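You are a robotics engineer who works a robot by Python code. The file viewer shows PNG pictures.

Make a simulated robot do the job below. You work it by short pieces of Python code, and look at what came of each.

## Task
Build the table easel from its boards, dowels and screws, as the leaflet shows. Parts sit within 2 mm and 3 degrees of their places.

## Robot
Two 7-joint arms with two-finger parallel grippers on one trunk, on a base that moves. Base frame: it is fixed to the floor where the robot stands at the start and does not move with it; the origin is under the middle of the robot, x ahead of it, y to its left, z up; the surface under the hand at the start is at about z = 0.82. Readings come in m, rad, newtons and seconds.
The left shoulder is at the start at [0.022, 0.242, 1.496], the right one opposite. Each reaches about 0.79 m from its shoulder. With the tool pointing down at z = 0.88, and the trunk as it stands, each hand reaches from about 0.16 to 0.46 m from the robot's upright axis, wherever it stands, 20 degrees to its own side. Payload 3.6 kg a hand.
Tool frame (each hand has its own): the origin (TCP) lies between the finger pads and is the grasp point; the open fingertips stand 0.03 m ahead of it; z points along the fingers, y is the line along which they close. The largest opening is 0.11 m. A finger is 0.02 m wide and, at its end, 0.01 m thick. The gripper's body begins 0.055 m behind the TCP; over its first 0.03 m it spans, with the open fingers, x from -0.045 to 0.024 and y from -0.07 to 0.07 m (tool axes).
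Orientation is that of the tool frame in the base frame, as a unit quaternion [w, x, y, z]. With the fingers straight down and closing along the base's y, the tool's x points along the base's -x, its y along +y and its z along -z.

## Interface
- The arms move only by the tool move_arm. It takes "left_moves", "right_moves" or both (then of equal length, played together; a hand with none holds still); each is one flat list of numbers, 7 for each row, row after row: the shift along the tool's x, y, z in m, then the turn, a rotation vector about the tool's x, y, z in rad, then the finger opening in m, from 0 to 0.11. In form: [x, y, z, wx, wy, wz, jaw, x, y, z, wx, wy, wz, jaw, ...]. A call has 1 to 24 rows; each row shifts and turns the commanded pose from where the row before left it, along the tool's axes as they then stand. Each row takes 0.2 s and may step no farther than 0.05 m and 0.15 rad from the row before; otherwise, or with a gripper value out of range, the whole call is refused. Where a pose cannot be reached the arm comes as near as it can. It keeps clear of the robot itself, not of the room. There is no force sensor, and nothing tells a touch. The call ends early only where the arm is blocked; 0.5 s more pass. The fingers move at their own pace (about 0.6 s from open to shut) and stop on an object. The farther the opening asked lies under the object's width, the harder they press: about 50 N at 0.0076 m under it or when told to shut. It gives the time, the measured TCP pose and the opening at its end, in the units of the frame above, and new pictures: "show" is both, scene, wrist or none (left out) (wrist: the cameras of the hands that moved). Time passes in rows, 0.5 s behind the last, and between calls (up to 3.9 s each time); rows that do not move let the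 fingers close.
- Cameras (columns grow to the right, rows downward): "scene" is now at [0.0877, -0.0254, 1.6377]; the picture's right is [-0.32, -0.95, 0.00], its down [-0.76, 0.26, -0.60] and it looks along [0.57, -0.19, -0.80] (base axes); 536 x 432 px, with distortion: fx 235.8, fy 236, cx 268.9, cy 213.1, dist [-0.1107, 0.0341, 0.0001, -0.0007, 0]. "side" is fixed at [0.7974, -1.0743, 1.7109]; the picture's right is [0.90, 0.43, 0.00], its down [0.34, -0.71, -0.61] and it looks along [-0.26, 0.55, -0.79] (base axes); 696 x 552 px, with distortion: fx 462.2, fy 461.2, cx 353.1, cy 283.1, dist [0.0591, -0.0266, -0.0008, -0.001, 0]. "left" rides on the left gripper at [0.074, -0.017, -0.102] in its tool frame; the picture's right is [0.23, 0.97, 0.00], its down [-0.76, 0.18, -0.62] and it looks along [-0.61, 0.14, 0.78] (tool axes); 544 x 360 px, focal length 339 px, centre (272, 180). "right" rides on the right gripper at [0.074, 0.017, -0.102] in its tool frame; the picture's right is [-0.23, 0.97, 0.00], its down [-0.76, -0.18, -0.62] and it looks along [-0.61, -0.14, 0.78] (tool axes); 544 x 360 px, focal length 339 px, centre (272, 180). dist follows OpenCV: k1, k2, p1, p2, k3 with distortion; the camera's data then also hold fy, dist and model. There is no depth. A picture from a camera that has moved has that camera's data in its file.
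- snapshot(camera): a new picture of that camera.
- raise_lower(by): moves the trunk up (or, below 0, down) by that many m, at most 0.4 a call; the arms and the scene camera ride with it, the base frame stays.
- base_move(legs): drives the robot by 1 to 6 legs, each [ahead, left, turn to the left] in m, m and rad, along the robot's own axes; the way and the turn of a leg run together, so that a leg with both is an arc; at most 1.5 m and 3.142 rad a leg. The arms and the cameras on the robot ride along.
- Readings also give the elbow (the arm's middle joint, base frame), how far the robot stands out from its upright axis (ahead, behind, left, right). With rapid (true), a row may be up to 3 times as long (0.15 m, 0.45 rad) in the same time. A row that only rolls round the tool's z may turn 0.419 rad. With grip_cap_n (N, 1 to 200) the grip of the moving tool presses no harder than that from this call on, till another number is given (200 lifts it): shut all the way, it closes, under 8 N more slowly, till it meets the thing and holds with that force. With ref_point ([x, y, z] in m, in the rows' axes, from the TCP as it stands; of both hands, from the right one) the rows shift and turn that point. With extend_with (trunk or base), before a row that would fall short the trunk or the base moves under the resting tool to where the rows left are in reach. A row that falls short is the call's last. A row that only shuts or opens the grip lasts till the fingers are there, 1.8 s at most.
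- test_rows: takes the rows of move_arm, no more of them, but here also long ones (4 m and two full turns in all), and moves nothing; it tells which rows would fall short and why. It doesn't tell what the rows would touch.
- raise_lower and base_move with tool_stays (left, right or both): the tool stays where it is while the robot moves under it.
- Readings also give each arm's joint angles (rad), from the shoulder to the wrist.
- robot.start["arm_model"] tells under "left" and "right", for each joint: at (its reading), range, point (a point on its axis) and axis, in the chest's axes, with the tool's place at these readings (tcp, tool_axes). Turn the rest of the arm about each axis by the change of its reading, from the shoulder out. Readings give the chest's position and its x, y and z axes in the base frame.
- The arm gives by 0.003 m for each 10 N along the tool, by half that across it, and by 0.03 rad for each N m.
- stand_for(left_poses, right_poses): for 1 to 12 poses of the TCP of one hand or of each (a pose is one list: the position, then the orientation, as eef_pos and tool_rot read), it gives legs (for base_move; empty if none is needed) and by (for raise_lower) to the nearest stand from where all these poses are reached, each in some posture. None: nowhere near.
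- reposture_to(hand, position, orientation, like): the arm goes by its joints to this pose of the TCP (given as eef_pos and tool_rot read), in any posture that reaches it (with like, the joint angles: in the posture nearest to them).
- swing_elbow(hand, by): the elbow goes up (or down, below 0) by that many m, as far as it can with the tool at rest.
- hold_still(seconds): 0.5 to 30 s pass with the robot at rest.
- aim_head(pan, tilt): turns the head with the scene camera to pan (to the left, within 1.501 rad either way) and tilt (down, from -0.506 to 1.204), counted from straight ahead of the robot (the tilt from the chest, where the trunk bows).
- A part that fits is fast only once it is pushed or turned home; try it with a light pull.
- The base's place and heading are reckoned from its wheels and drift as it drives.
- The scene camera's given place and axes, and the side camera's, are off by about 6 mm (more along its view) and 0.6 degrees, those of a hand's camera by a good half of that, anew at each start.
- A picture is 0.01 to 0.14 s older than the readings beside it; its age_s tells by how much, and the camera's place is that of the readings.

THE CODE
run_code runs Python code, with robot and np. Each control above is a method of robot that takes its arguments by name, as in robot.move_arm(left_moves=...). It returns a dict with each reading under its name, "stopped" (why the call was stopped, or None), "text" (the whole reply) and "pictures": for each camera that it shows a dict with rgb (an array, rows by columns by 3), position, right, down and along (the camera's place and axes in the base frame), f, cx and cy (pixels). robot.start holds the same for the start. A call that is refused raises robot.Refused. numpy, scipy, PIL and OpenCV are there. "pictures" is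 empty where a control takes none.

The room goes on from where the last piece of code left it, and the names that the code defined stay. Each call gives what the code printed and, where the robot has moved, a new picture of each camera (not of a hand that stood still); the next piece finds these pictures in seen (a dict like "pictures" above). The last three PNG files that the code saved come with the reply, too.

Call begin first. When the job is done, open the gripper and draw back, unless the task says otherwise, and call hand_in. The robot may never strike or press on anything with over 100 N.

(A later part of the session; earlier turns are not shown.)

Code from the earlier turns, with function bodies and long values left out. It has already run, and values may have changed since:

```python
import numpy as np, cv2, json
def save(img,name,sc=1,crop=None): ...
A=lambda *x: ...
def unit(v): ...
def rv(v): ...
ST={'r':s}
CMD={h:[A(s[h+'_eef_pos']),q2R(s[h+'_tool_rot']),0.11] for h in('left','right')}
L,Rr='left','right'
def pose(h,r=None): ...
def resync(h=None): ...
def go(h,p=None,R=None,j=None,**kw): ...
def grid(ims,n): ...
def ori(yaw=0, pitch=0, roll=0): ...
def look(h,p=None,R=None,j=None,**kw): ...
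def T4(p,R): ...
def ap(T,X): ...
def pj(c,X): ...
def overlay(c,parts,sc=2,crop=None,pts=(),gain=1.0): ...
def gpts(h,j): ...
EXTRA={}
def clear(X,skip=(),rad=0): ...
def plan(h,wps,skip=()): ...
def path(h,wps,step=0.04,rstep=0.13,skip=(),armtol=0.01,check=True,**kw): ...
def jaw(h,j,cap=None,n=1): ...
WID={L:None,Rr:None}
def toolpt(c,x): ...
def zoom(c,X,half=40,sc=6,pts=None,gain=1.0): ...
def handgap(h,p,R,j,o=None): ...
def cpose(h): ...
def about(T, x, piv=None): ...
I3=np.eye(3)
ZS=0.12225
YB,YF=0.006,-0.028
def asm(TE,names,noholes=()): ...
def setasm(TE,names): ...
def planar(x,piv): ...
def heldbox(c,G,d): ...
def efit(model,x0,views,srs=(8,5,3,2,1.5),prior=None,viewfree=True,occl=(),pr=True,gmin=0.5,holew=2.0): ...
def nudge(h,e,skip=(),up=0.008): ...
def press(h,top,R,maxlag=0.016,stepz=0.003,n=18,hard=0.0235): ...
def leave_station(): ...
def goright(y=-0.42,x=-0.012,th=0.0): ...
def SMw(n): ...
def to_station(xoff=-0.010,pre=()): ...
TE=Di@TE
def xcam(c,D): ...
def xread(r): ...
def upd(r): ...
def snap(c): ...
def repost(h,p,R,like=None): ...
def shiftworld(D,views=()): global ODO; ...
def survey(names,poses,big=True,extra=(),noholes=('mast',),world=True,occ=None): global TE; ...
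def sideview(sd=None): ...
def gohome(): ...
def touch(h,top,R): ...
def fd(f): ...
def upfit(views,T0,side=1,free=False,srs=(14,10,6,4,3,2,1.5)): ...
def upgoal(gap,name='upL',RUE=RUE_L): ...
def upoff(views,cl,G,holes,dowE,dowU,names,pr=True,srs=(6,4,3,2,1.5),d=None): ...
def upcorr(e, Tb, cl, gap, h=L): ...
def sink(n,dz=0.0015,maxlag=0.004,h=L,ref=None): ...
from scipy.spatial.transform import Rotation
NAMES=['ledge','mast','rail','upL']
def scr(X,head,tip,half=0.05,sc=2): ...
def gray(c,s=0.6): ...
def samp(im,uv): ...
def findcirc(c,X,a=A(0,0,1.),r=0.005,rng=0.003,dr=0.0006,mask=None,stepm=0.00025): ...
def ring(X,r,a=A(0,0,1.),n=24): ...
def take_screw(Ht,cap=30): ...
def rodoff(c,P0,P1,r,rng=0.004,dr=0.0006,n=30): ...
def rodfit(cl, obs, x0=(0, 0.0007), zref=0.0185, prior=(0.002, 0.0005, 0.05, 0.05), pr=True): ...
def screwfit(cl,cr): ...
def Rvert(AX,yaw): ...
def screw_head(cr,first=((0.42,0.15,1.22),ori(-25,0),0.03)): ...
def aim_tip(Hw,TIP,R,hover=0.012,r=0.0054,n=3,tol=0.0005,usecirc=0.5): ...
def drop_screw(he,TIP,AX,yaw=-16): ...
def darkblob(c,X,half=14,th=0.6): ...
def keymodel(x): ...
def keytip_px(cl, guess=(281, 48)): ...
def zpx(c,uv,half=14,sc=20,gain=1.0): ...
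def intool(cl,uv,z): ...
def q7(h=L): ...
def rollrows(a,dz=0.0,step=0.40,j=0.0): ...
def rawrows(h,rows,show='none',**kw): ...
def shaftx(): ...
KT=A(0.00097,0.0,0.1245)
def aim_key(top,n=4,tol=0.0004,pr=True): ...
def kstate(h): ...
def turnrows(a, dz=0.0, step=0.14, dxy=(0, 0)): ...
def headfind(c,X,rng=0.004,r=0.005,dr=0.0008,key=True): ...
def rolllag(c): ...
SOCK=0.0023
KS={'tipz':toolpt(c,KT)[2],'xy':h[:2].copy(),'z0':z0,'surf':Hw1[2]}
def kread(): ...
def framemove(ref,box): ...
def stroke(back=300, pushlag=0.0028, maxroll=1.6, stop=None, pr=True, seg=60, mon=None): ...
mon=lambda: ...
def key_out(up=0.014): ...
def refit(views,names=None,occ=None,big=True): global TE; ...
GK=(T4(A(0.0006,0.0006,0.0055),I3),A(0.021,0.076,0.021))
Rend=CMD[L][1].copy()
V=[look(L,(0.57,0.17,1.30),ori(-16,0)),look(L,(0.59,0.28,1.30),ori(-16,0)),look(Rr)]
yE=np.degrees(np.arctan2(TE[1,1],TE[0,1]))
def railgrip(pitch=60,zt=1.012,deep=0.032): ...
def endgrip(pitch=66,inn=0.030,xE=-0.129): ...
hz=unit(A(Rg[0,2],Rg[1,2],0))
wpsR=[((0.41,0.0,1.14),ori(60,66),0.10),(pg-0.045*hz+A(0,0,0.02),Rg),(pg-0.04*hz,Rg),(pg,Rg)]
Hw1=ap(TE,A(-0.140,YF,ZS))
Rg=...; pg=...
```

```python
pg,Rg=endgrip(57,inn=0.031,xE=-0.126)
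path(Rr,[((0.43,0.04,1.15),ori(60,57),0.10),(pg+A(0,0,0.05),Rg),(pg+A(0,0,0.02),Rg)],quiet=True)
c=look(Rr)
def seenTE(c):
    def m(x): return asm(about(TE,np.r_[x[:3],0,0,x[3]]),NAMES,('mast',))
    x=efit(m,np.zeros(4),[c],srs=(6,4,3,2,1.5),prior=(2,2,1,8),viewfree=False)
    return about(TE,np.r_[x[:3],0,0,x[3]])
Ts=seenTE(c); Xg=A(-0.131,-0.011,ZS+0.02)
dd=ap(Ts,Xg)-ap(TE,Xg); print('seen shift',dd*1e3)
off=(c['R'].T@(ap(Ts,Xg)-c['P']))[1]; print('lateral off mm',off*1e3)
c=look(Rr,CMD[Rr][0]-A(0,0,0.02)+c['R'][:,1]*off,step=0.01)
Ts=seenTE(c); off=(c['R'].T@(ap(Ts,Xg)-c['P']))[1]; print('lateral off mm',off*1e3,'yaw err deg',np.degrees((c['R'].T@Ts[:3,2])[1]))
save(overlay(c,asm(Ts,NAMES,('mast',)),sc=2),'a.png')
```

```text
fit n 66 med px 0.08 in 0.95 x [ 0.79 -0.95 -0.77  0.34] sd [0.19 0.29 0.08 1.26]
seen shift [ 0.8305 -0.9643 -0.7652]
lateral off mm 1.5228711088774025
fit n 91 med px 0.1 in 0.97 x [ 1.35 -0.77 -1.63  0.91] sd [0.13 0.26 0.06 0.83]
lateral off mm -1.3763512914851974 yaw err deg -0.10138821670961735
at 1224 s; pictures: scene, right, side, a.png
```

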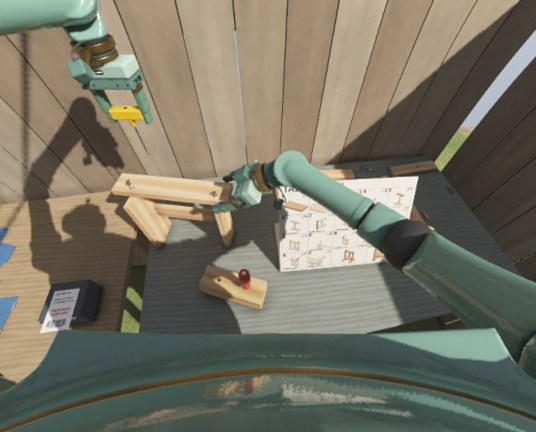

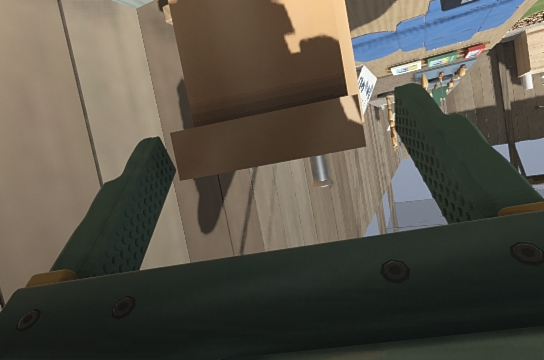

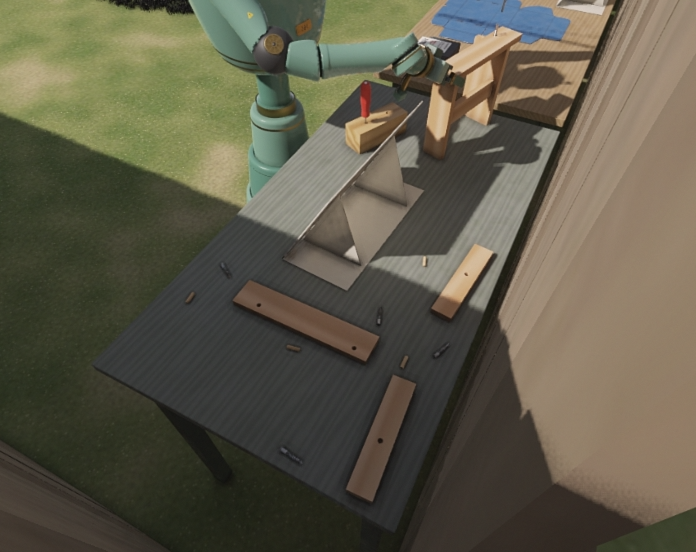

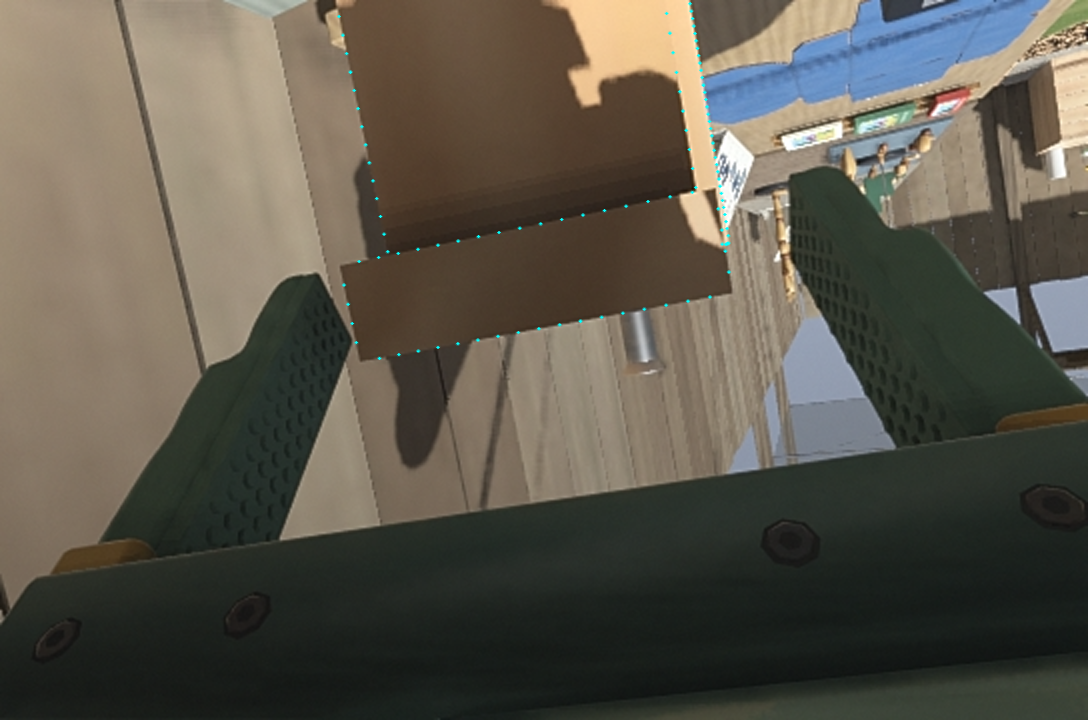

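```python
go(Rr,CMD[Rr][0]+c['R'][:,1]*off*0.6,quiet=True)
jaw(Rr,0.0,cap=7); jaw(Rr,0.0,cap=200,n=3); WID[Rr]=ST['r']['right_width']; print(WID[Rr])
rref=look(Rr)
def toolyaw(R): return np.degrees(np.arctan2(-R[1,0],-R[0,0]))
KS['phase']=toolyaw(Rend); print('end yaw',KS['phase'])
def rmon():
    p,R=pose(Rr)[:2]
    return 'R: %s mm %.1f deg'%(np.round((p-rref['tp'])*1e3,1),np.degrees(Rotation.from_matrix(R@rref['tR'].T).as_rotvec()[2]))
def stroke(back=300,pushlag=0.0028,maxroll=1.6,stop=None,pr=True,seg=60,mon=None,fresh=False):
    headz=KS['tipz']+SOCK
    if not fresh:
        key_out(0.012)
        rawrows(L,[[0,0,0,0,0,0,0.0]]+turnrows(-np.radians(back+32),step=0.4)+[[0,0,0,0,0,0,0.0]]+turnrows(np.radians(16),step=0.14),show='wrist')
    else:
        rawrows(L,turnrows(np.radians(16),step=0.14),show='wrist')
    X=A(*KS['xy'],headz)
    for k in range(4):
        c=cpose(L); hh=headfind(c,X); e=hh-toolpt(c,KT)
        if np.linalg.norm(e[:2])<0.0008 or k==3: break
        rawrows(L,turnrows(-np.radians(16),dxy=0.75*e[:2])+[[0,0,0,0,0,0,0.0]]+turnrows(np.radians(16)),show='wrist')
    stroke.im=zoom(c,X,half=16,sc=8,pts=np.vstack([ring(hh,0.005),toolpt(c,KT)[None]]))
    msg='head %.1f above; off %s q %.2f'%((headz-KS['surf'])*1e3,np.round(e[:2]*1e3,1),headfind.q)
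    if headfind.q<0.04 or np.linalg.norm(e[:2])>0.0015: print(msg); save(stroke.im,'a.png',2); raise RuntimeError('head not found')
    KS['xy']=hh[:2].copy()
    dn=(CMD[L][0][2]-KS['z0'])-headz
    rows=turnrows(np.radians(4),dz=(dn-0.001)/2,dxy=0.7*e[:2])+turnrows(np.radians(4),dz=(dn-0.001)/2)+turnrows(np.radians(8),dz=0.003,step=0.05)+turnrows(np.radians(min(24,seg)),dz=SOCK+pushlag-0.002,step=0.08)
    rawrows(L,rows,show='wrist'); done=min(24,seg)
    t,lag,c=kread(); log=[(round((t[2]-headz)*1e3,1),round(lag*1e3,1),round(rolllag(c),1))]
    res='ok'
    while done<back-1:
        if rolllag(c)>maxroll: res='torque'; break
        a=min(seg,back-done) if done>24 else min(36,seg)
        eng=t[2]-headz<-0.0013-0.003*(done-24)/360*0.5
        feed=0.003*a/360+np.clip(0.5*(pushlag-lag),-0.001,0.001) if eng else 0
        rawrows(L,turnrows(np.radians(a),dz=feed,step=0.14 if abs(feed)>0.001 and a<40 else 0.2),show='wrist'); done+=a
        t,lag,c=kread(); log.append((round((t[2]-headz)*1e3,1),round(lag*1e3,1),round(rolllag(c),1)))
        if np.linalg.norm(t[:2]-KS['xy'])>0.004: res='side'; break
        if stop is not None and t[2]+SOCK-KS['surf']<stop: res='stop'; break
    eng=t[2]-headz<-0.0015
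    if eng: KS['tipz']=t[2]; KS['phase']=toolyaw(c['R'])
    else: res='missed'
    fm=mon() if mon else ''
    if pr: print(msg,'| (tip,lag,roll)',' '.join('%.1f/%.1f/%.1f'%l for l in log),'|',res,'q7 %.2f'%q7(),'w',ST['r']['left_width'],fm)
    return res
def key_hover(yawmax=80,via=0.04):
    # start yaw: 32 deg before a hexagon match, not beyond yawmax
    y=KS['phase']+32; y=y+60*np.floor((yawmax-y)/60)
    R=ori(y,0); X=A(*KS['xy'],KS['tipz']+SOCK)
    sk=tuple(EXTRA)
    path(L,[(X+A(0,0,via+0.012)-R@KT,R)],quiet=True,skip=sk)
    c=look(L,X+A(0,0,0.012)-R@KT,R,step=0.015,skip=sk)
    KS['z0']=CMD[L][0][2]-toolpt(c,KT)[2]*0.5-0.5*(CMD[L][0][2]-KT[2])
    print('start yaw %.1f q7 %.2f'%(y,q7()))
KS['xy']=ap(TE,A(-0.140,YF,ZS))[:2]
key_hover()
ims=[]
for i in range(5):
    res=stroke(mon=rmon,stop=0.0025,maxroll=2.0,fresh=(i==0)); ims.append(stroke.im)
    if res!='ok' or KS['tipz']+SOCK-KS['surf']<0.004: break
cr=look(Rr); ims.append(zoom(cr,Hw1,half=32,sc=4))
save(grid(ims+[ims[0]*0]*(-len(ims)%3),3),'a.png')
print((KS['tipz']+SOCK-KS['surf'])*1e3)
```

```text
0.0677
end yaw 126.53374622088671
start yaw 38.5 q7 2.20
head 13.9 above; off [-0.3 -0.2] q 0.10 | (tip,lag,roll) -2.5/2.6/1.0 -2.6/2.8/0.9 -2.7/3.3/1.3 -3.6/2.6/1.3 -4.1/2.7/1.3 -4.2/3.2/1.4 | ok q7 -2.99 w 0.0752 R: [-1.5  1.1  0.3] mm -0.4 deg
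head 12.0 above; off [ 0.1 -0.5] q 0.11 | (tip,lag,roll) -1.7/3.4/0.9 -1.5/3.6/0.9 -2.8/2.4/0.7 -3.8/2.1/0.9 -5.0/1.8/0.8 -4.3/3.5/0.8 | ok q7 -3.00 w 0.0752 R: [ 0.5 -0.4  0.3] mm -0.8 deg
head 10.1 above; off [-0.7  0. ] q 0.11 | (tip,lag,roll) -0.9/4.2/-0.3 0.3/5.4/-0.3 -1.1/4.0/-0.0 -0.7/4.4/0.1 -3.2/1.9/1.3 -3.8/2.3/1.1 | ok q7 -2.98 w 0.0752 R: [0.  0.1 0.8] mm -1.1 deg
head 8.6 above; off [ 0.3 -0.3] q 0.11 | (tip,lag,roll) -0.4/4.7/-0.1 0.1/5.2/-0.1 0.1/5.2/0.1 -2.7/2.4/0.1 -3.5/2.3/1.0 -4.2/2.4/1.3 | ok q7 -2.97 w 0.0752 R: [-0.1 -0.2  1.1] mm -0.7 deg
head 6.7 above; off [0.8 0.2] q 0.11 | (tip,lag,roll) -1.2/3.9/1.0 -1.5/3.6/1.0 -2.4/2.8/0.8 -2.7/3.0/0.6 -2.7/3.4/0.7 -3.4/2.9/1.0 | ok q7 -2.93 w 0.0752 R: [-0.1 -0.2  1.1] mm -0.7 deg
5.609514742060728
at 1312 s; pictures: scene, right, left, side, a.png
```

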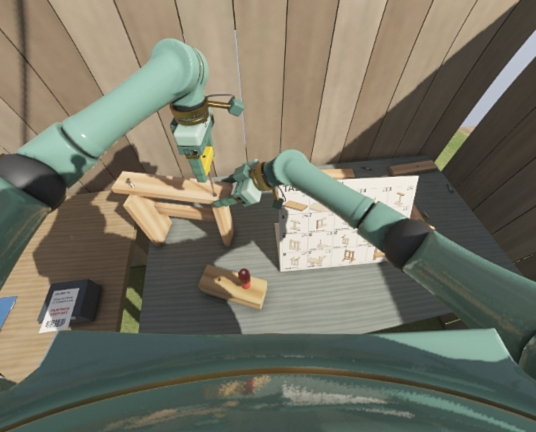

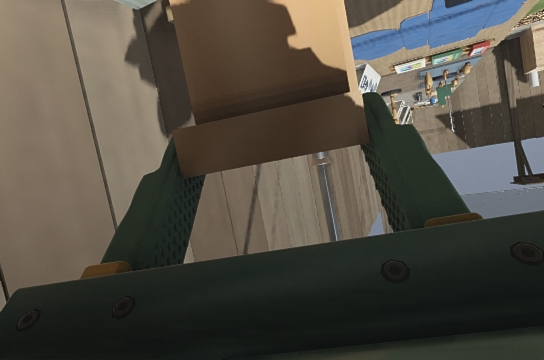

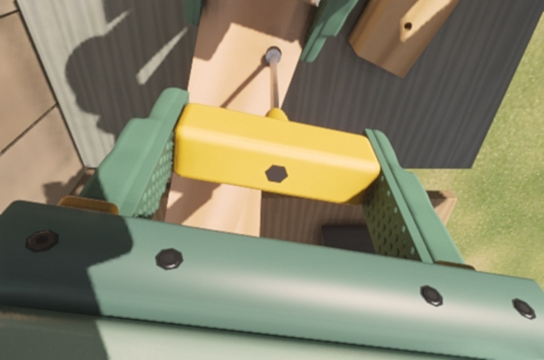

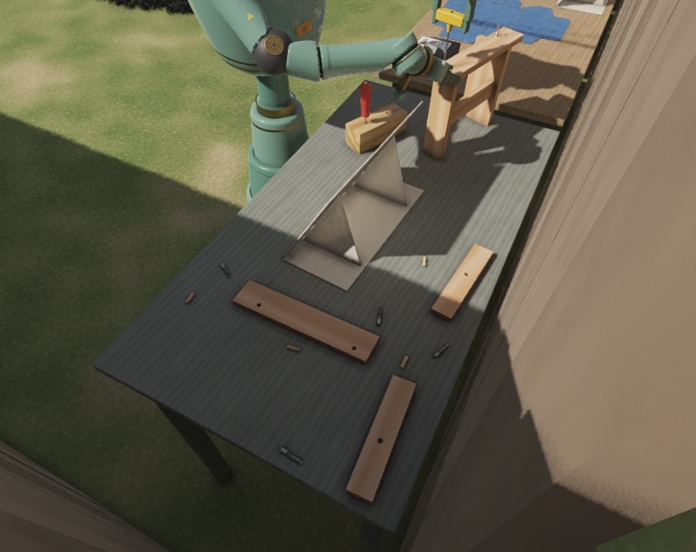

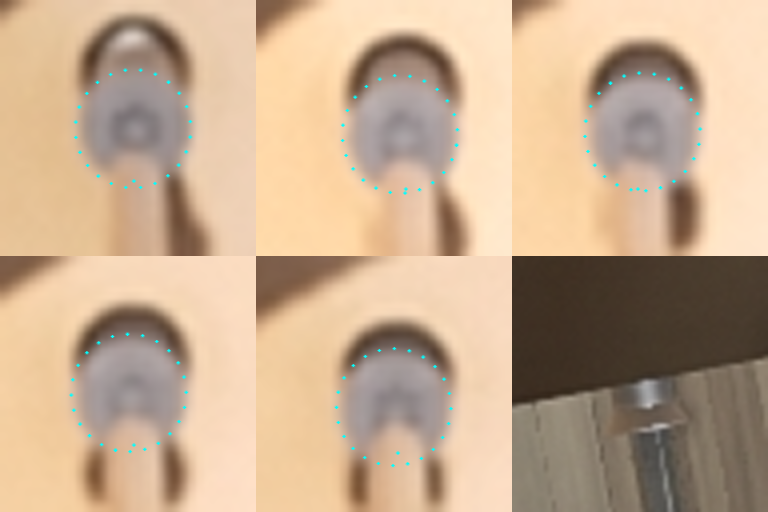

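```python
key_out(0.012)
rawrows(L,[[0,0,0,0,0,0,0.0]]+turnrows(-np.radians(360+32),step=0.4)+[[0,0,0,0,0,0,0.0]]); print('q7',q7())
ims=[]
res=stroke(mon=rmon,stop=0.001,maxroll=2.2,fresh=True); ims.append(stroke.im); ims.append(zoom(look(Rr),Hw1,half=32,sc=4))
if res=='ok':
    res=stroke(mon=rmon,stop=-0.0015,maxroll=2.2,seg=24); ims.append(stroke.im); ims.append(zoom(look(Rr),Hw1,half=32,sc=4))
save(grid(ims,len(ims)),'a.png')
print((KS['tipz']+SOCK-KS['surf'])*1e3)
```

```text
NOTE: left hand out of reach, approached as far as the arm can: row 19 (row 19: joint 3, 7 at its end (1 is at the shoulder); short by 0.002 m and 0.07 rad)
q7 3.019
head 5.6 above; off [0.1 0.4] q 0.14 | (tip,lag,roll) -1.3/3.8/-4.0 -3.2/1.7/-2.9 -3.4/2.5/-2.8 -4.3/2.3/-2.8 -3.7/3.6/-3.0 -5.1/2.4/-2.8 | ok q7 -2.02 w 0.0752 R: [ 0.2 -1.3  1.9] mm -1.2 deg
head 2.9 above; off [0.2 0.2] q 0.14 | (tip,lag,roll) 0.5/5.6/-4.4 -1.8/3.3/-4.9 -2.4/2.6/-2.6 -2.9/2.4/-2.8 -2.6/3.1/-3.0 -3.0/2.7/-2.8 -3.3/2.7/-2.9 -3.6/2.7/-3.2 -3.8/2.7/-3.5 -4.1/2.6/-3.4 -4.1/3.0/-3.2 -4.1/3.0/-3.3 -4.2/2.9/-3.5 | ok q7 -2.02 w 0.0752 R: [0.7 0.6 1.1] mm -1.3 deg
0.9874715232249809
at 1350 s; pictures: scene, left, side, a.png
```

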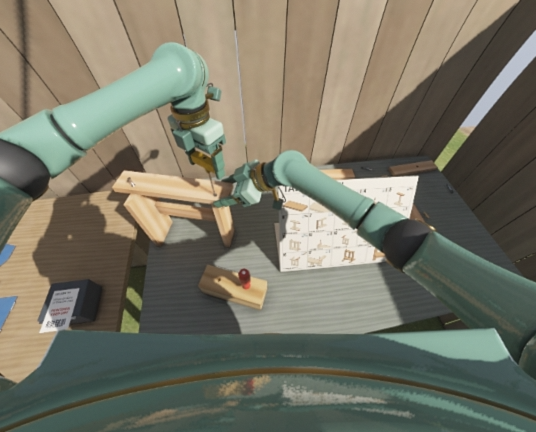

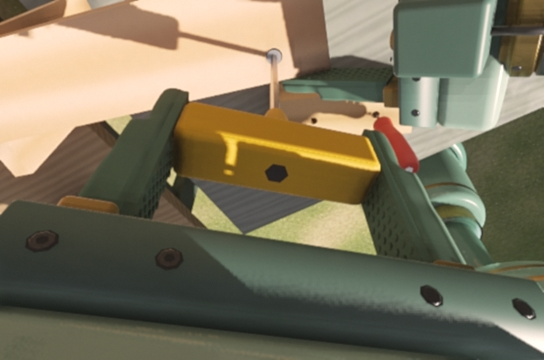

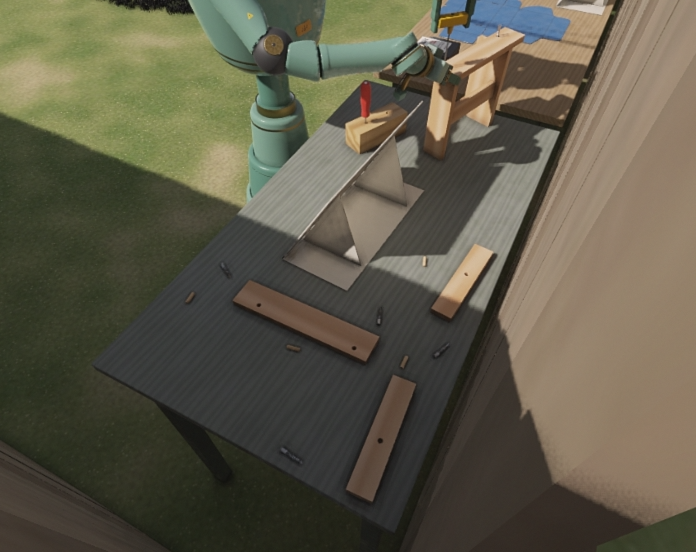

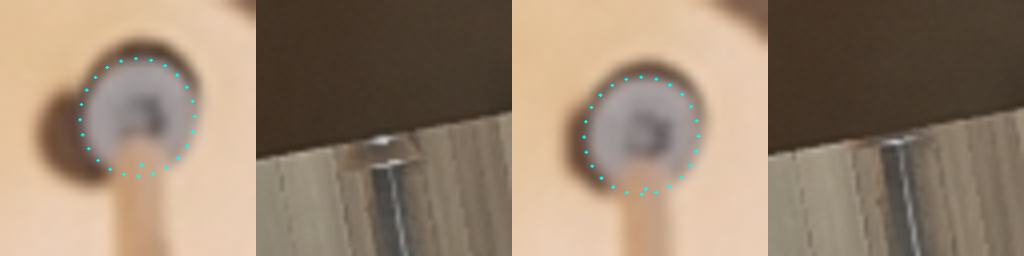

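```python
def rawrows(h,rows,show='none',**kw):
    for i in range(0,len(rows),24):
        part=rows[i:i+24]
        r=robot.move_arm(**{h+'_moves':[float(v) for row in part for v in row]},show=show,**kw)
        upd(r)
        if r['stopped'] or 'out of reach' in r['text']:
            resync(h); CMD[h][2]=part[-1][6]; raise RuntimeError('stopped or short')
        for row in part:
            CMD[h][0]=CMD[h][0]+CMD[h][1]@A(*row[:3]); CMD[h][1]=CMD[h][1]@rv(A(*row[3:6])); CMD[h][2]=row[6]
    return r
CMD[L][1]=CMD[L][1]@rv(A(0,0,np.radians(4.2)))
key_out(0.012)
rawrows(L,[[0,0,0,0,0,0,0.0]]+turnrows(-np.radians(240+32),step=0.4)+[[0,0,0,0,0,0,0.0]]+turnrows(np.radians(10))+turnrows(-np.radians(10)),show='wrist')
c=cpose(L); print('free roll lag after CCW',rolllag(c),'err',(c['P']-CMD[L][0])*1e3, 'tilt',np.degrees(c['R'][:2,2]),np.degrees(CMD[L][1][:2,2]))
res=stroke(back=240,mon=rmon,stop=-0.002,maxroll=2.2,seg=12,fresh=True)
save(grid([stroke.im,zoom(look(Rr),Hw1,half=32,sc=4),zoom(look(L),Hw1,half=16,sc=8)],3),'a.png')
print((KS['tipz']+SOCK-KS['surf'])*1e3)
```

```text
free roll lag after CCW -0.2015586812971935 err [ 0.5009 -0.6946  2.8163] tilt [-0.241  -0.3628] [-0. -0.]
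head 1.0 above; off [-0.3 -0.7] q 0.09 | (tip,lag,roll) -0.7/4.4/1.5 -1.3/3.8/1.8 -1.3/3.8/1.6 -1.2/3.9/1.8 -1.8/3.3/1.3 -2.6/2.3/1.5 -2.6/2.7/1.4 -2.8/2.6/1.5 -2.3/3.3/1.5 -2.7/2.8/1.3 -2.7/2.9/1.4 -2.8/2.8/1.3 -2.9/2.8/1.5 -2.2/3.6/1.4 -2.4/3.1/1.6 -2.2/3.3/1.2 -2.3/3.0/1.6 -2.6/2.7/1.3 -3.5/1.9/1.6 -3.4/2.6/1.3 | ok q7 -1.99 w 0.0753 R: [1.1 0.5 0.9] mm -1.4 deg
-0.13698936779893423
at 1377 s; pictures: scene, side, a.png
```

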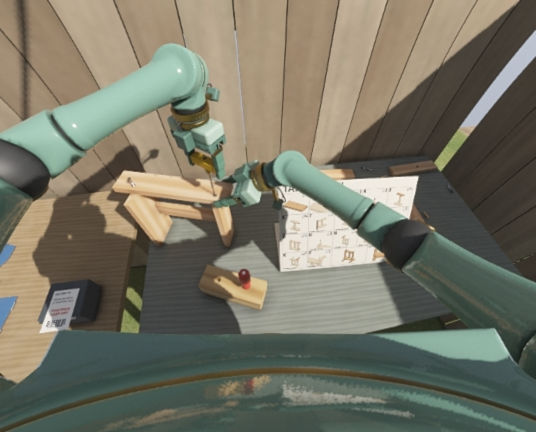

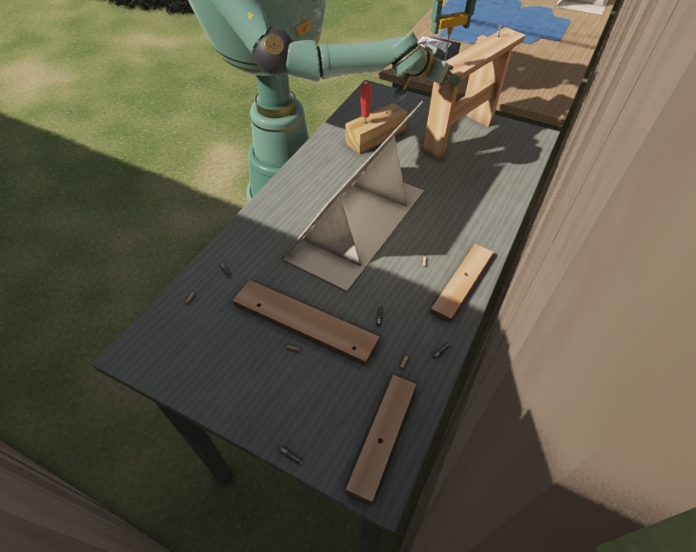

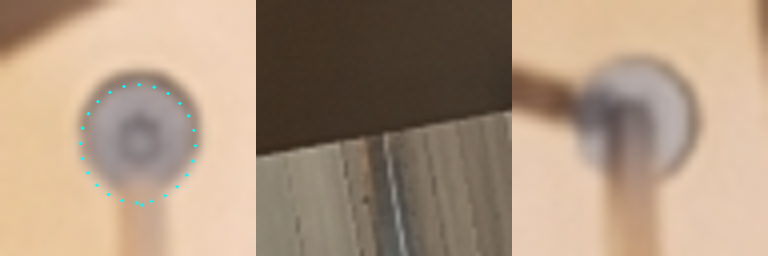

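```python
def tighten(n,a=10,maxroll=2.4,pushlag=0.003):
    out=[]
    for i in range(n):
        t,lag,c=kread()
        rawrows(L,turnrows(np.radians(a),dz=0.003*a/360+np.clip(0.3*(pushlag-lag),-0.0005,0.0005),step=0.1),show='wrist')
        t,lag,c=kread(); um=darkblob(c,toolpt(c,A(0,0,-0.005)))
        print('head %.1f lag %.1f roll %.1f q7 %.2f w %.4f'%((t[2]+SOCK-KS['surf'])*1e3,lag*1e3,rolllag(c),q7(),ST['r']['left_width']),rmon(),np.round(um,1))
        KS['tipz']=t[2]; KS['phase']=toolyaw(c['R'])
        if rolllag(c)>maxroll or q7()<-2.75: break
tighten(5)
save(grid([zoom(look(Rr),Hw1,half=24,sc=12),zoom(look(L),Hw1,half=12,sc=24)],2),'a.png')
```

```text
head -0.3 lag 2.6 roll 1.5 q7 -2.14 w 0.0753 R: [0.8 0.6 0.6] mm -1.5 deg [276. 173.]
head -0.4 lag 2.8 roll 1.6 q7 -2.30 w 0.0753 R: [0.8 0.7 0.6] mm -1.6 deg [271.3 173.1]
head -0.7 lag 2.6 roll 1.6 q7 -2.47 w 0.0753 R: [1.  0.6 0.5] mm -1.4 deg [276.1 172.6]
head -0.7 lag 2.8 roll 2.3 q7 -2.62 w 0.0753 R: [0.8 0.8 0.5] mm -1.9 deg [276.1 172.6]
head -0.1 lag 3.6 roll 3.2 q7 -2.76 w 0.0753 R: [ 0.7  0.2 -0.1] mm -2.8 deg [276.1 172.7]
at 1383 s; pictures: scene, left, side, a.png
```

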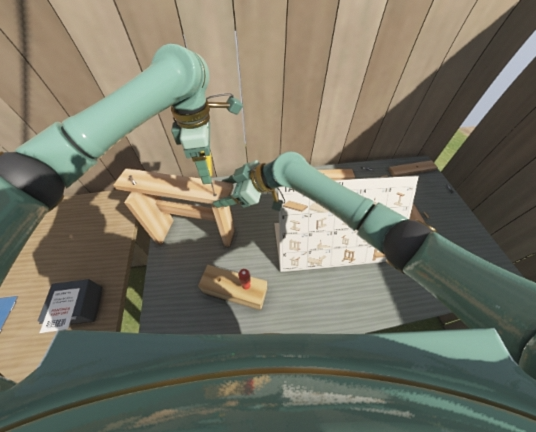

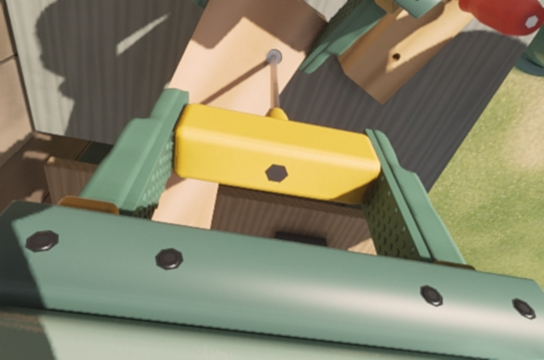

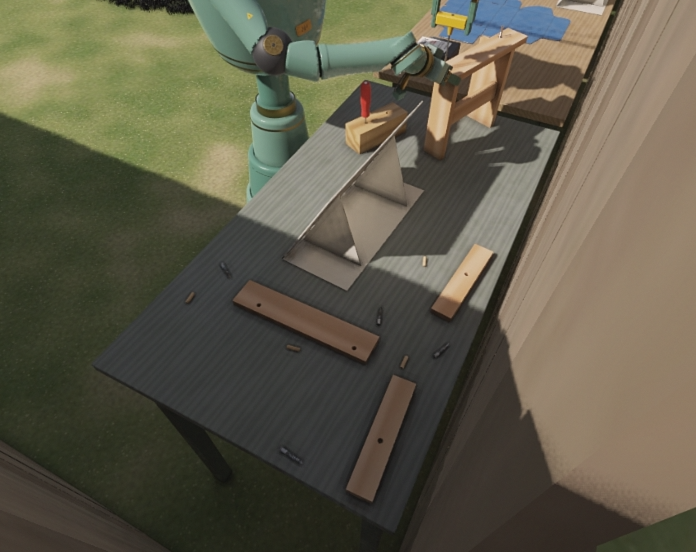

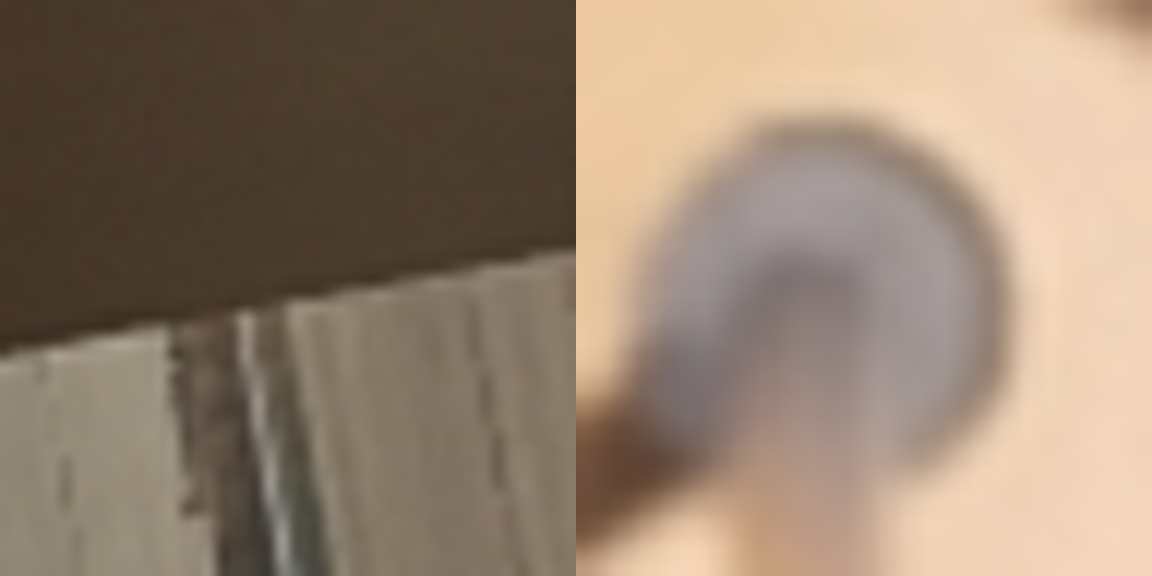

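```python
rawrows(L,turnrows(-np.radians(4.5),step=0.04),show='wrist'); t,lag,c=kread(); print(rolllag(c),rmon())
key_out(0.05)
c=look(L); save(zoom(c,Hw1,half=14,sc=20),'b.png')
rawrows(L,turnrows(-np.radians(250),step=0.4))
V=[look(L,(0.49,0.19,1.30),ori(-16,-5)),look(L,(0.53,0.30,1.30),ori(-16,-5))]
refit(V,occ=[GK]); print(TE,rmon())
c=V[-1]; u=pj(c,toolpt(c,KT)[None])[0]; print('model tip px',u)
save(zpx(c,u),'a.png')
```

```text
0.434690938162551 R: [ 1.2 -1.1 -0.1] mm -1.7 deg
frame moved [  3.2  -1.4 -20.7]
fit n 685 med px 0.23 in 0.86 x [-0.32  0.13  0.48  0.13  2.34 -0.67] sd [0.45 0.45 0.28 1.21 1.38 1.16]
[[-0.0022  0.9459 -0.3244  0.564 ]
 [-0.0008 -0.3244 -0.9459  0.2341]
 [-1.     -0.0018  0.0015  0.9438]
 [ 0.      0.      0.      1.    ]] R: [ 0.6  1.2 -0.3] mm -0.8 deg
model tip px [273.2374  56.1399]
origin px 259 42 (px = origin + zoomed/20 - 0.5)
at 1393 s; pictures: scene, left, side, b.png, s.png, a.png
```

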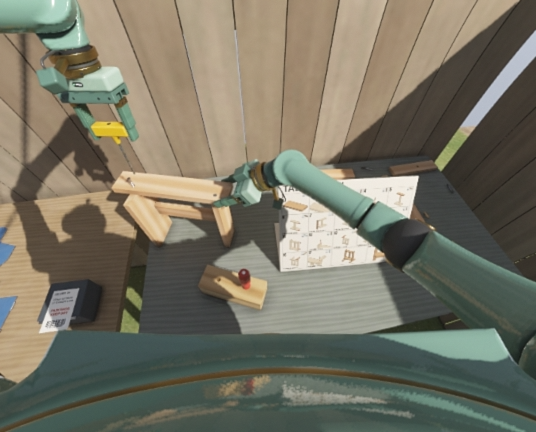

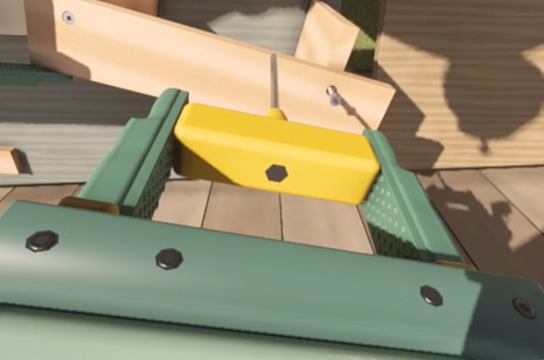

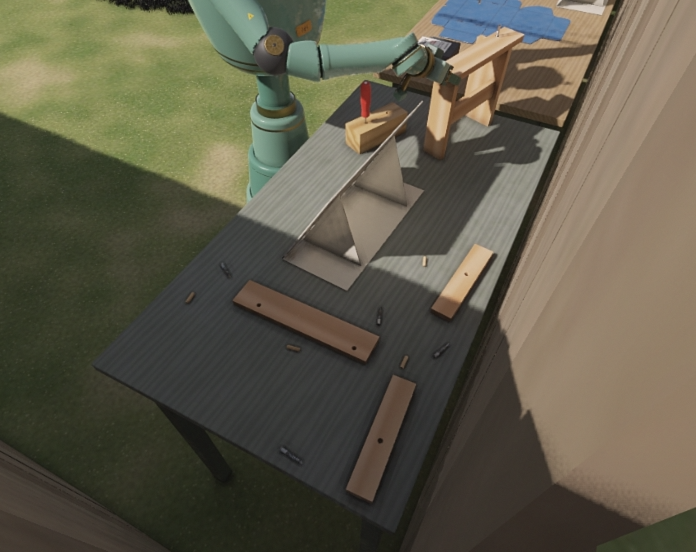

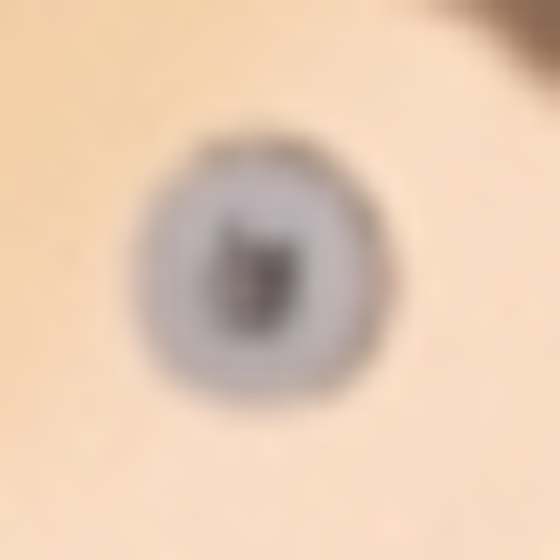

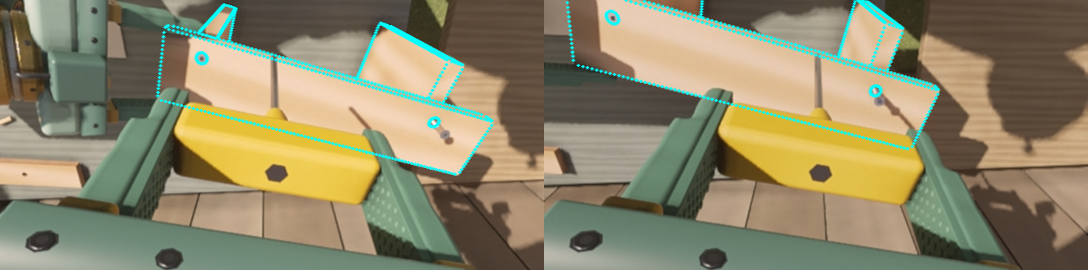

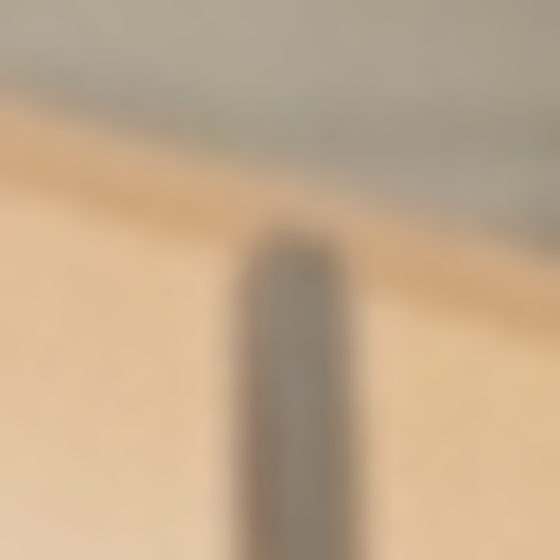

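```python
def new_screw(he,yaw0,hgt=0.028):
    Hw=ap(TE,A(*he))
    KS.update(xy=Hw[:2].copy(),tipz=Hw[2]+hgt-SOCK,surf=Hw[2],phase=yaw0-32-0.01)
    return Hw
Hw2=new_screw((-0.140,YF,-ZS),95)
R=ori(95,0); X=Hw2+A(0,0,0.028)
plan(L,[(X+A(0,0,0.05)-R@KT,ori(40,0)),(X+A(0,0,0.05)-R@KT,R)])
go(L,X+A(0,0,0.052)-R@KT,ori(40,0),quiet=True)
key_hover(yawmax=96)
print(robot.test_rows(left_moves=[0,0,0,0,0,np.radians(333)/12,0]*12)['text'][:300])
res=stroke(fresh=True,pushlag=0.0012,seg=30,mon=rmon)
save(grid([stroke.im,zoom(look(L),Hw2+A(0,0,0.025),half=16,sc=8)],2),'a.png',2)
```

```text
hand {} arm {} q [ 2.21  0.7  -2.51  1.22  2.65 -1.55  2.51] True | every row is in reach
start yaw 95.0 q7 2.63
every row is in reach
head 28.0 above; off [-0.6  0.3] q 0.12 | (tip,lag,roll) -2.3/1.2/-0.3 -1.9/1.8/-0.1 -1.9/1.7/0.1 -1.8/1.8/-0.1 -2.0/1.6/0.2 -2.3/1.3/0.1 -2.6/1.3/-0.1 -3.5/0.5/0.1 -4.0/0.6/-0.0 -4.1/1.1/0.2 -4.2/1.1/0.1 | ok q7 -2.81 w 0.0753 R: [ 0.2  1.2 -0.5] mm -0.9 deg
at 1412 s; pictures: scene, left, side, a.png
```

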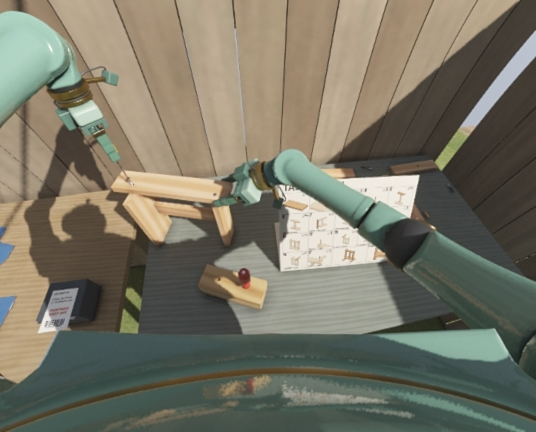

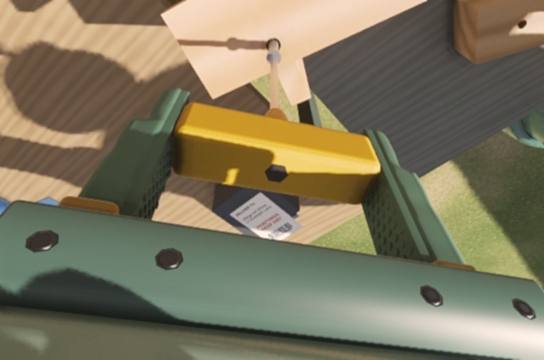

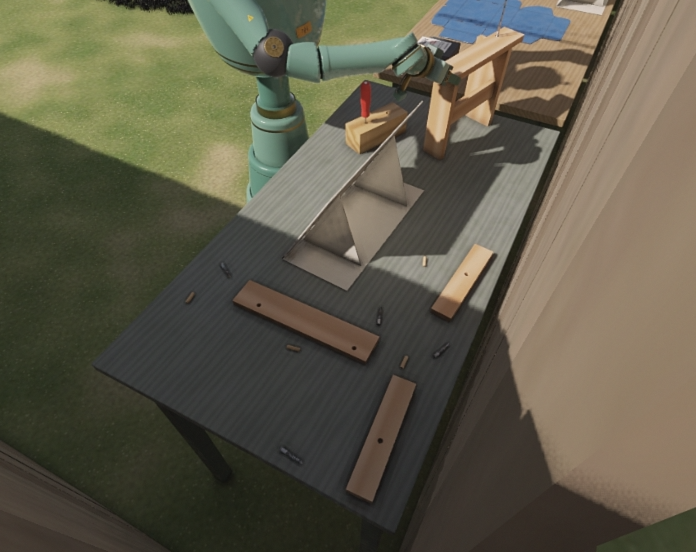

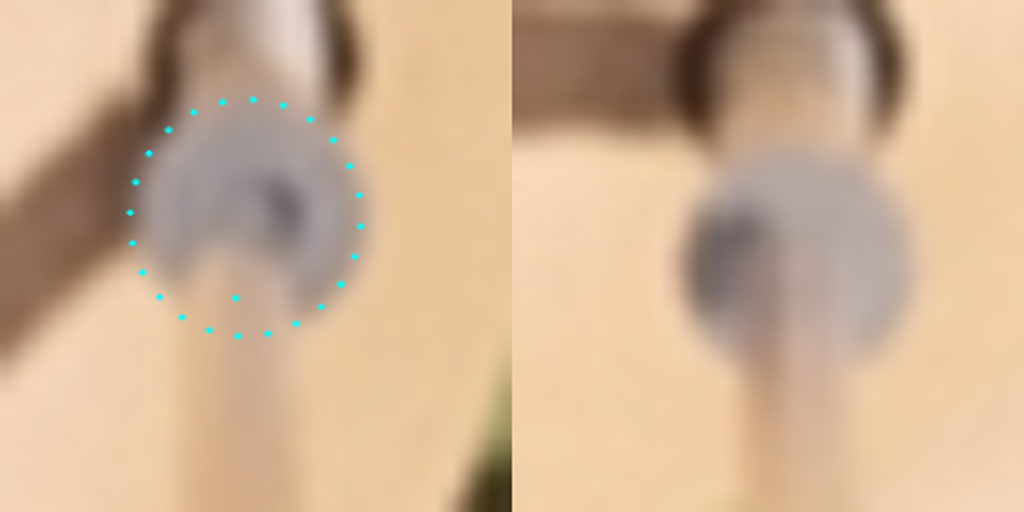

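```python
def headh(): return KS['tipz']+SOCK-KS['surf']
def drive_home(mon=None,back=300,maxn=16,tight=2.7):
    miss=0
    for i in range(maxn):
        fine=headh()<0.0032
        res=stroke(back=back,mon=mon,seg=12 if fine else 60,maxroll=tight if fine else 2.3,stop=-0.0022)
        if res=='missed':
            miss+=1
            if miss>2: return res
        elif res!='ok': return res
    return 'more'
res=drive_home(mon=rmon); print(res,headh()*1e3)
save(zoom(look(L),Hw2,half=16,sc=16),'a.png')
```

```text
head 26.1 above; off [-0.3 -0.1] q 0.12 | (tip,lag,roll) -3.0/2.1/0.2 -3.2/2.6/0.2 -3.5/2.9/0.1 -3.7/3.2/0.1 -4.7/2.4/0.0 -4.1/3.7/0.4 | ok q7 -2.80 w 0.0752 R: [ 0.1  1.2 -0.5] mm -0.9 deg
head 24.2 above; off [-0.4  0.2] q 0.12 | (tip,lag,roll) -3.0/2.1/0.4 -3.7/2.0/0.3 -4.3/2.3/0.2 -4.4/3.0/0.3 -4.6/3.1/0.3 -5.0/3.1/0.3 | ok q7 -2.81 w 0.0752 R: [-1.  -1.3  0.5] mm -0.9 deg
head 21.5 above; off [-0.6  0. ] q 0.13 | (tip,lag,roll) -2.7/2.4/0.5 -2.5/3.1/0.2 -2.0/3.9/0.5 -3.5/2.4/0.3 -3.5/3.0/0.4 -4.7/2.2/0.4 | ok q7 -2.79 w 0.0752 R: [-0.8  0.3  0.7] mm -0.8 deg
head 19.1 above; off [-0.7  0.2] q 0.13 | (tip,lag,roll) -0.7/4.4/-0.5 -1.9/3.2/0.4 -2.9/2.6/0.6 -3.4/2.6/0.5 -4.5/2.2/0.5 -4.4/3.0/0.7 | ok q7 -2.77 w 0.0752 R: [0.5 0.6 0. ] mm -0.8 deg
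head 16.9 above; off [-0.5 -0.3] q 0.13 | (tip,lag,roll) -3.4/1.7/-0.1 -3.4/2.5/-0.2 -4.0/2.6/-0.0 -3.8/3.4/0.2 -4.8/2.6/0.2 -5.3/2.7/-0.1 | ok q7 -2.75 w 0.0752 R: [ 0.6 -0.6  0. ] mm -0.7 deg
head 13.9 above; off [-0.2  0.2] q 0.14 | (tip,lag,roll) -2.3/2.8/-0.0 -2.8/2.6/0.1 -2.4/3.6/0.1 -2.7/3.4/0.2 -3.9/2.5/0.1 -3.9/3.1/0.1 | ok q7 -2.74 w 0.0752 R: [ 0.3 -0.1  0.3] mm -0.6 deg
head 12.3 above; off [0.5 0.3] q 0.15 | (tip,lag,roll) -2.5/2.6/0.5 -2.4/3.0/0.6 -1.9/3.9/0.6 -3.6/2.2/0.7 -4.0/2.5/0.4 -4.5/2.7/0.8 | ok q7 -2.72 w 0.0752 R: [0.  0.6 1. ] mm -0.4 deg
head 10.1 above; off [-0.2  0.1] q 0.14 | (tip,lag,roll) -0.4/4.7/-0.5 0.4/5.5/-0.5 -0.6/4.5/-0.5 -1.8/3.3/-0.1 -2.5/2.6/0.6 -3.2/2.5/0.7 | ok q7 -2.67 w 0.0752 R: [-0.6  0.   1. ] mm -0.3 deg
head 9.2 above; off [-0.1  0.1] q 0.15 | (tip,lag,roll) -0.8/4.3/-1.0 -3.0/2.1/0.6 -4.3/1.7/0.5 -4.4/2.6/0.3 -3.8/3.8/0.7 -4.7/2.9/1.0 | ok q7 -2.65 w 0.0752 R: [ 0.   0.8 -0.4] mm -0.2 deg
head 6.8 above; off [-0.3  0.2] q 0.16 | (tip,lag,roll) -1.8/3.3/0.5 -2.2/3.0/0.7 -2.4/3.2/0.5 -2.4/3.5/0.6 -3.2/2.9/0.6 -2.9/3.6/0.6 | ok q7 -2.63 w 0.0752 R: [-0.1  0.2  0. ] mm -0.5 deg
head 6.2 above; off [ 0.4 -0.1] q 0.15 | (tip,lag,roll) -1.6/3.5/-0.7 -2.8/2.3/0.9 -3.6/2.2/0.9 -4.4/2.2/0.9 -5.3/2.1/1.0 -5.7/2.6/0.9 | ok q7 -2.60 w 0.0752 R: [-0.2 -0.5 -1.6] mm -0.4 deg
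head 2.8 above; off [0.2 0.6] q 0.12 | (tip,lag,roll) -0.2/4.9/-0.9 -0.2/4.9/-1.0 0.1/5.2/-0.7 0.1/5.2/-0.8 -0.4/4.7/-1.1 0.2/5.3/-0.8 -0.6/4.5/-0.8 0.1/5.2/-0.8 0.1/5.2/-1.0 0.1/5.2/-0.8 0.3/5.4/-0.7 0.2/5.3/-0.8 0.3/5.4/-0.7 -3.4/1.7/-1.0 -3.0/2.8/-0.4 -2.0/3.9/1.1 -2.5/3.4/1.0 -2.7/3.0/0.6 -2.2/3.5/0.9 -2.8/2.6/0.7 -2.7/2.9/0.7 -2.5/3.1/0.8 -2.5/3.1/0.8 -3.1/2.5/0.9 -3.2/2.6/0.8 | ok q7 -2.56 w 0.0752 R: [0.3 0.5 0.5] mm -0.5 deg
head 1.9 above; off [-0.3 -0.2] q 0.10 | (tip,lag,roll) -0.7/4.4/-0.8 -1.6/3.5/-1.2 -1.5/3.3/-0.8 -1.3/3.4/-1.0 -1.3/3.4/-1.1 -0.4/4.3/-0.7 -1.6/3.1/-1.0 0.0/4.7/-1.1 -1.7/3.0/-1.1 -1.8/2.9/-0.5 -2.1/2.6/1.0 -2.0/2.9/0.8 -2.3/2.7/0.6 -2.4/2.7/0.8 -2.8/2.5/0.9 -2.7/2.9/0.6 -2.7/2.9/0.8 -2.9/2.7/0.8 -2.0/3.8/0.9 -2.0/3.8/1.1 -2.6/3.2/1.0 -2.1/3.6/0.7 -2.4/3.3/-1.2 -1.0/4.6/-1.1 -1.3/4.3/-1.0 | missed q7 -2.56 w 0.0752 R: [ 0.3 -0.8  0.1] mm -0.6 deg
head 1.9 above; off [-0.4  0.6] q 0.08 | (tip,lag,roll) -1.7/3.4/-0.9 -1.2/3.7/-0.9 -0.8/4.1/-1.1 -1.6/3.3/-0.7 -1.3/3.4/-0.9 -1.5/3.2/-0.8 -2.0/2.7/-1.0 -1.6/3.2/-1.0 -1.7/3.1/-0.9 -1.2/3.5/-0.8 -2.0/2.7/-1.1 -1.9/3.0/-1.1 -1.9/3.0/-1.1 -1.9/3.0/-1.0 -2.3/2.6/-1.0 -2.0/3.1/-1.0 -2.5/2.6/-0.9 -2.4/2.9/-0.9 -2.3/3.1/-1.0 -2.2/3.1/-0.9 -2.6/2.7/-1.3 -2.1/3.3/-1.0 -2.1/3.3/-1.0 -2.2/3.3/-0.9 -2.1/3.3/-0.9 | ok q7 -2.56 w 0.0752 R: [ 0.3 -0.7  0.2] mm -0.3 deg
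head 2.1 above; off [0.5 0.4] q 0.09 | (tip,lag,roll) -1.6/3.5/-1.1 -1.4/3.4/-1.3 -1.4/3.2/-0.9 -1.2/3.3/-0.9 -0.9/3.7/-1.0 -1.1/3.4/-1.0 -1.2/3.4/-1.0 -0.0/4.5/-1.1 -0.6/3.9/-1.1 -0.7/3.8/-0.9 -2.0/2.5/-1.1 -1.5/3.2/-1.0 -0.7/4.1/-1.1 -1.3/3.5/-1.1 -1.2/3.6/-1.1 -1.5/3.3/-1.1 -1.1/3.6/-1.0 -1.0/3.8/-1.1 -1.7/3.1/-1.0 -1.7/3.1/-1.1 -1.5/3.3/-1.1 -1.9/2.9/-1.0 -1.9/2.9/-1.1 -1.7/3.1/-1.0 -1.6/3.2/-1.0 | ok q7 -2.54 w 0.0752 R: [ 0.2 -0.7  0.2] mm -0.3 deg
head 2.8 above; off [-0.3 -0.6] q 0.09 | (tip,lag,roll) -0.4/4.7/-1.1 -1.7/3.4/-1.1 -1.3/3.6/-1.2 -1.1/3.8/-1.0 -1.3/3.6/-1.1 -0.8/4.1/-1.1 -1.0/3.9/-1.1 -0.6/4.3/-1.1 -1.2/3.7/-1.0 -1.4/3.5/-1.1 0.0/4.9/-1.2 -0.3/4.6/-1.2 -0.5/4.4/-1.1 -0.0/4.8/-1.2 -0.8/4.1/-1.2 -1.0/3.9/-1.2 -1.4/3.5/-1.1 -2.0/2.9/-1.1 -0.9/4.0/-1.1 -1.0/3.9/-1.2 -1.8/3.1/-1.2 -1.1/3.8/-1.1 -0.9/4.0/-1.2 -1.8/3.1/-1.2 -1.4/3.5/-1.2 | missed q7 -2.53 w 0.0752 R: [ 0.1 -0.7  0.2] mm -0.3 deg
more 2.800847250554739
at 1742 s; pictures: scene, left, side, a.png
```

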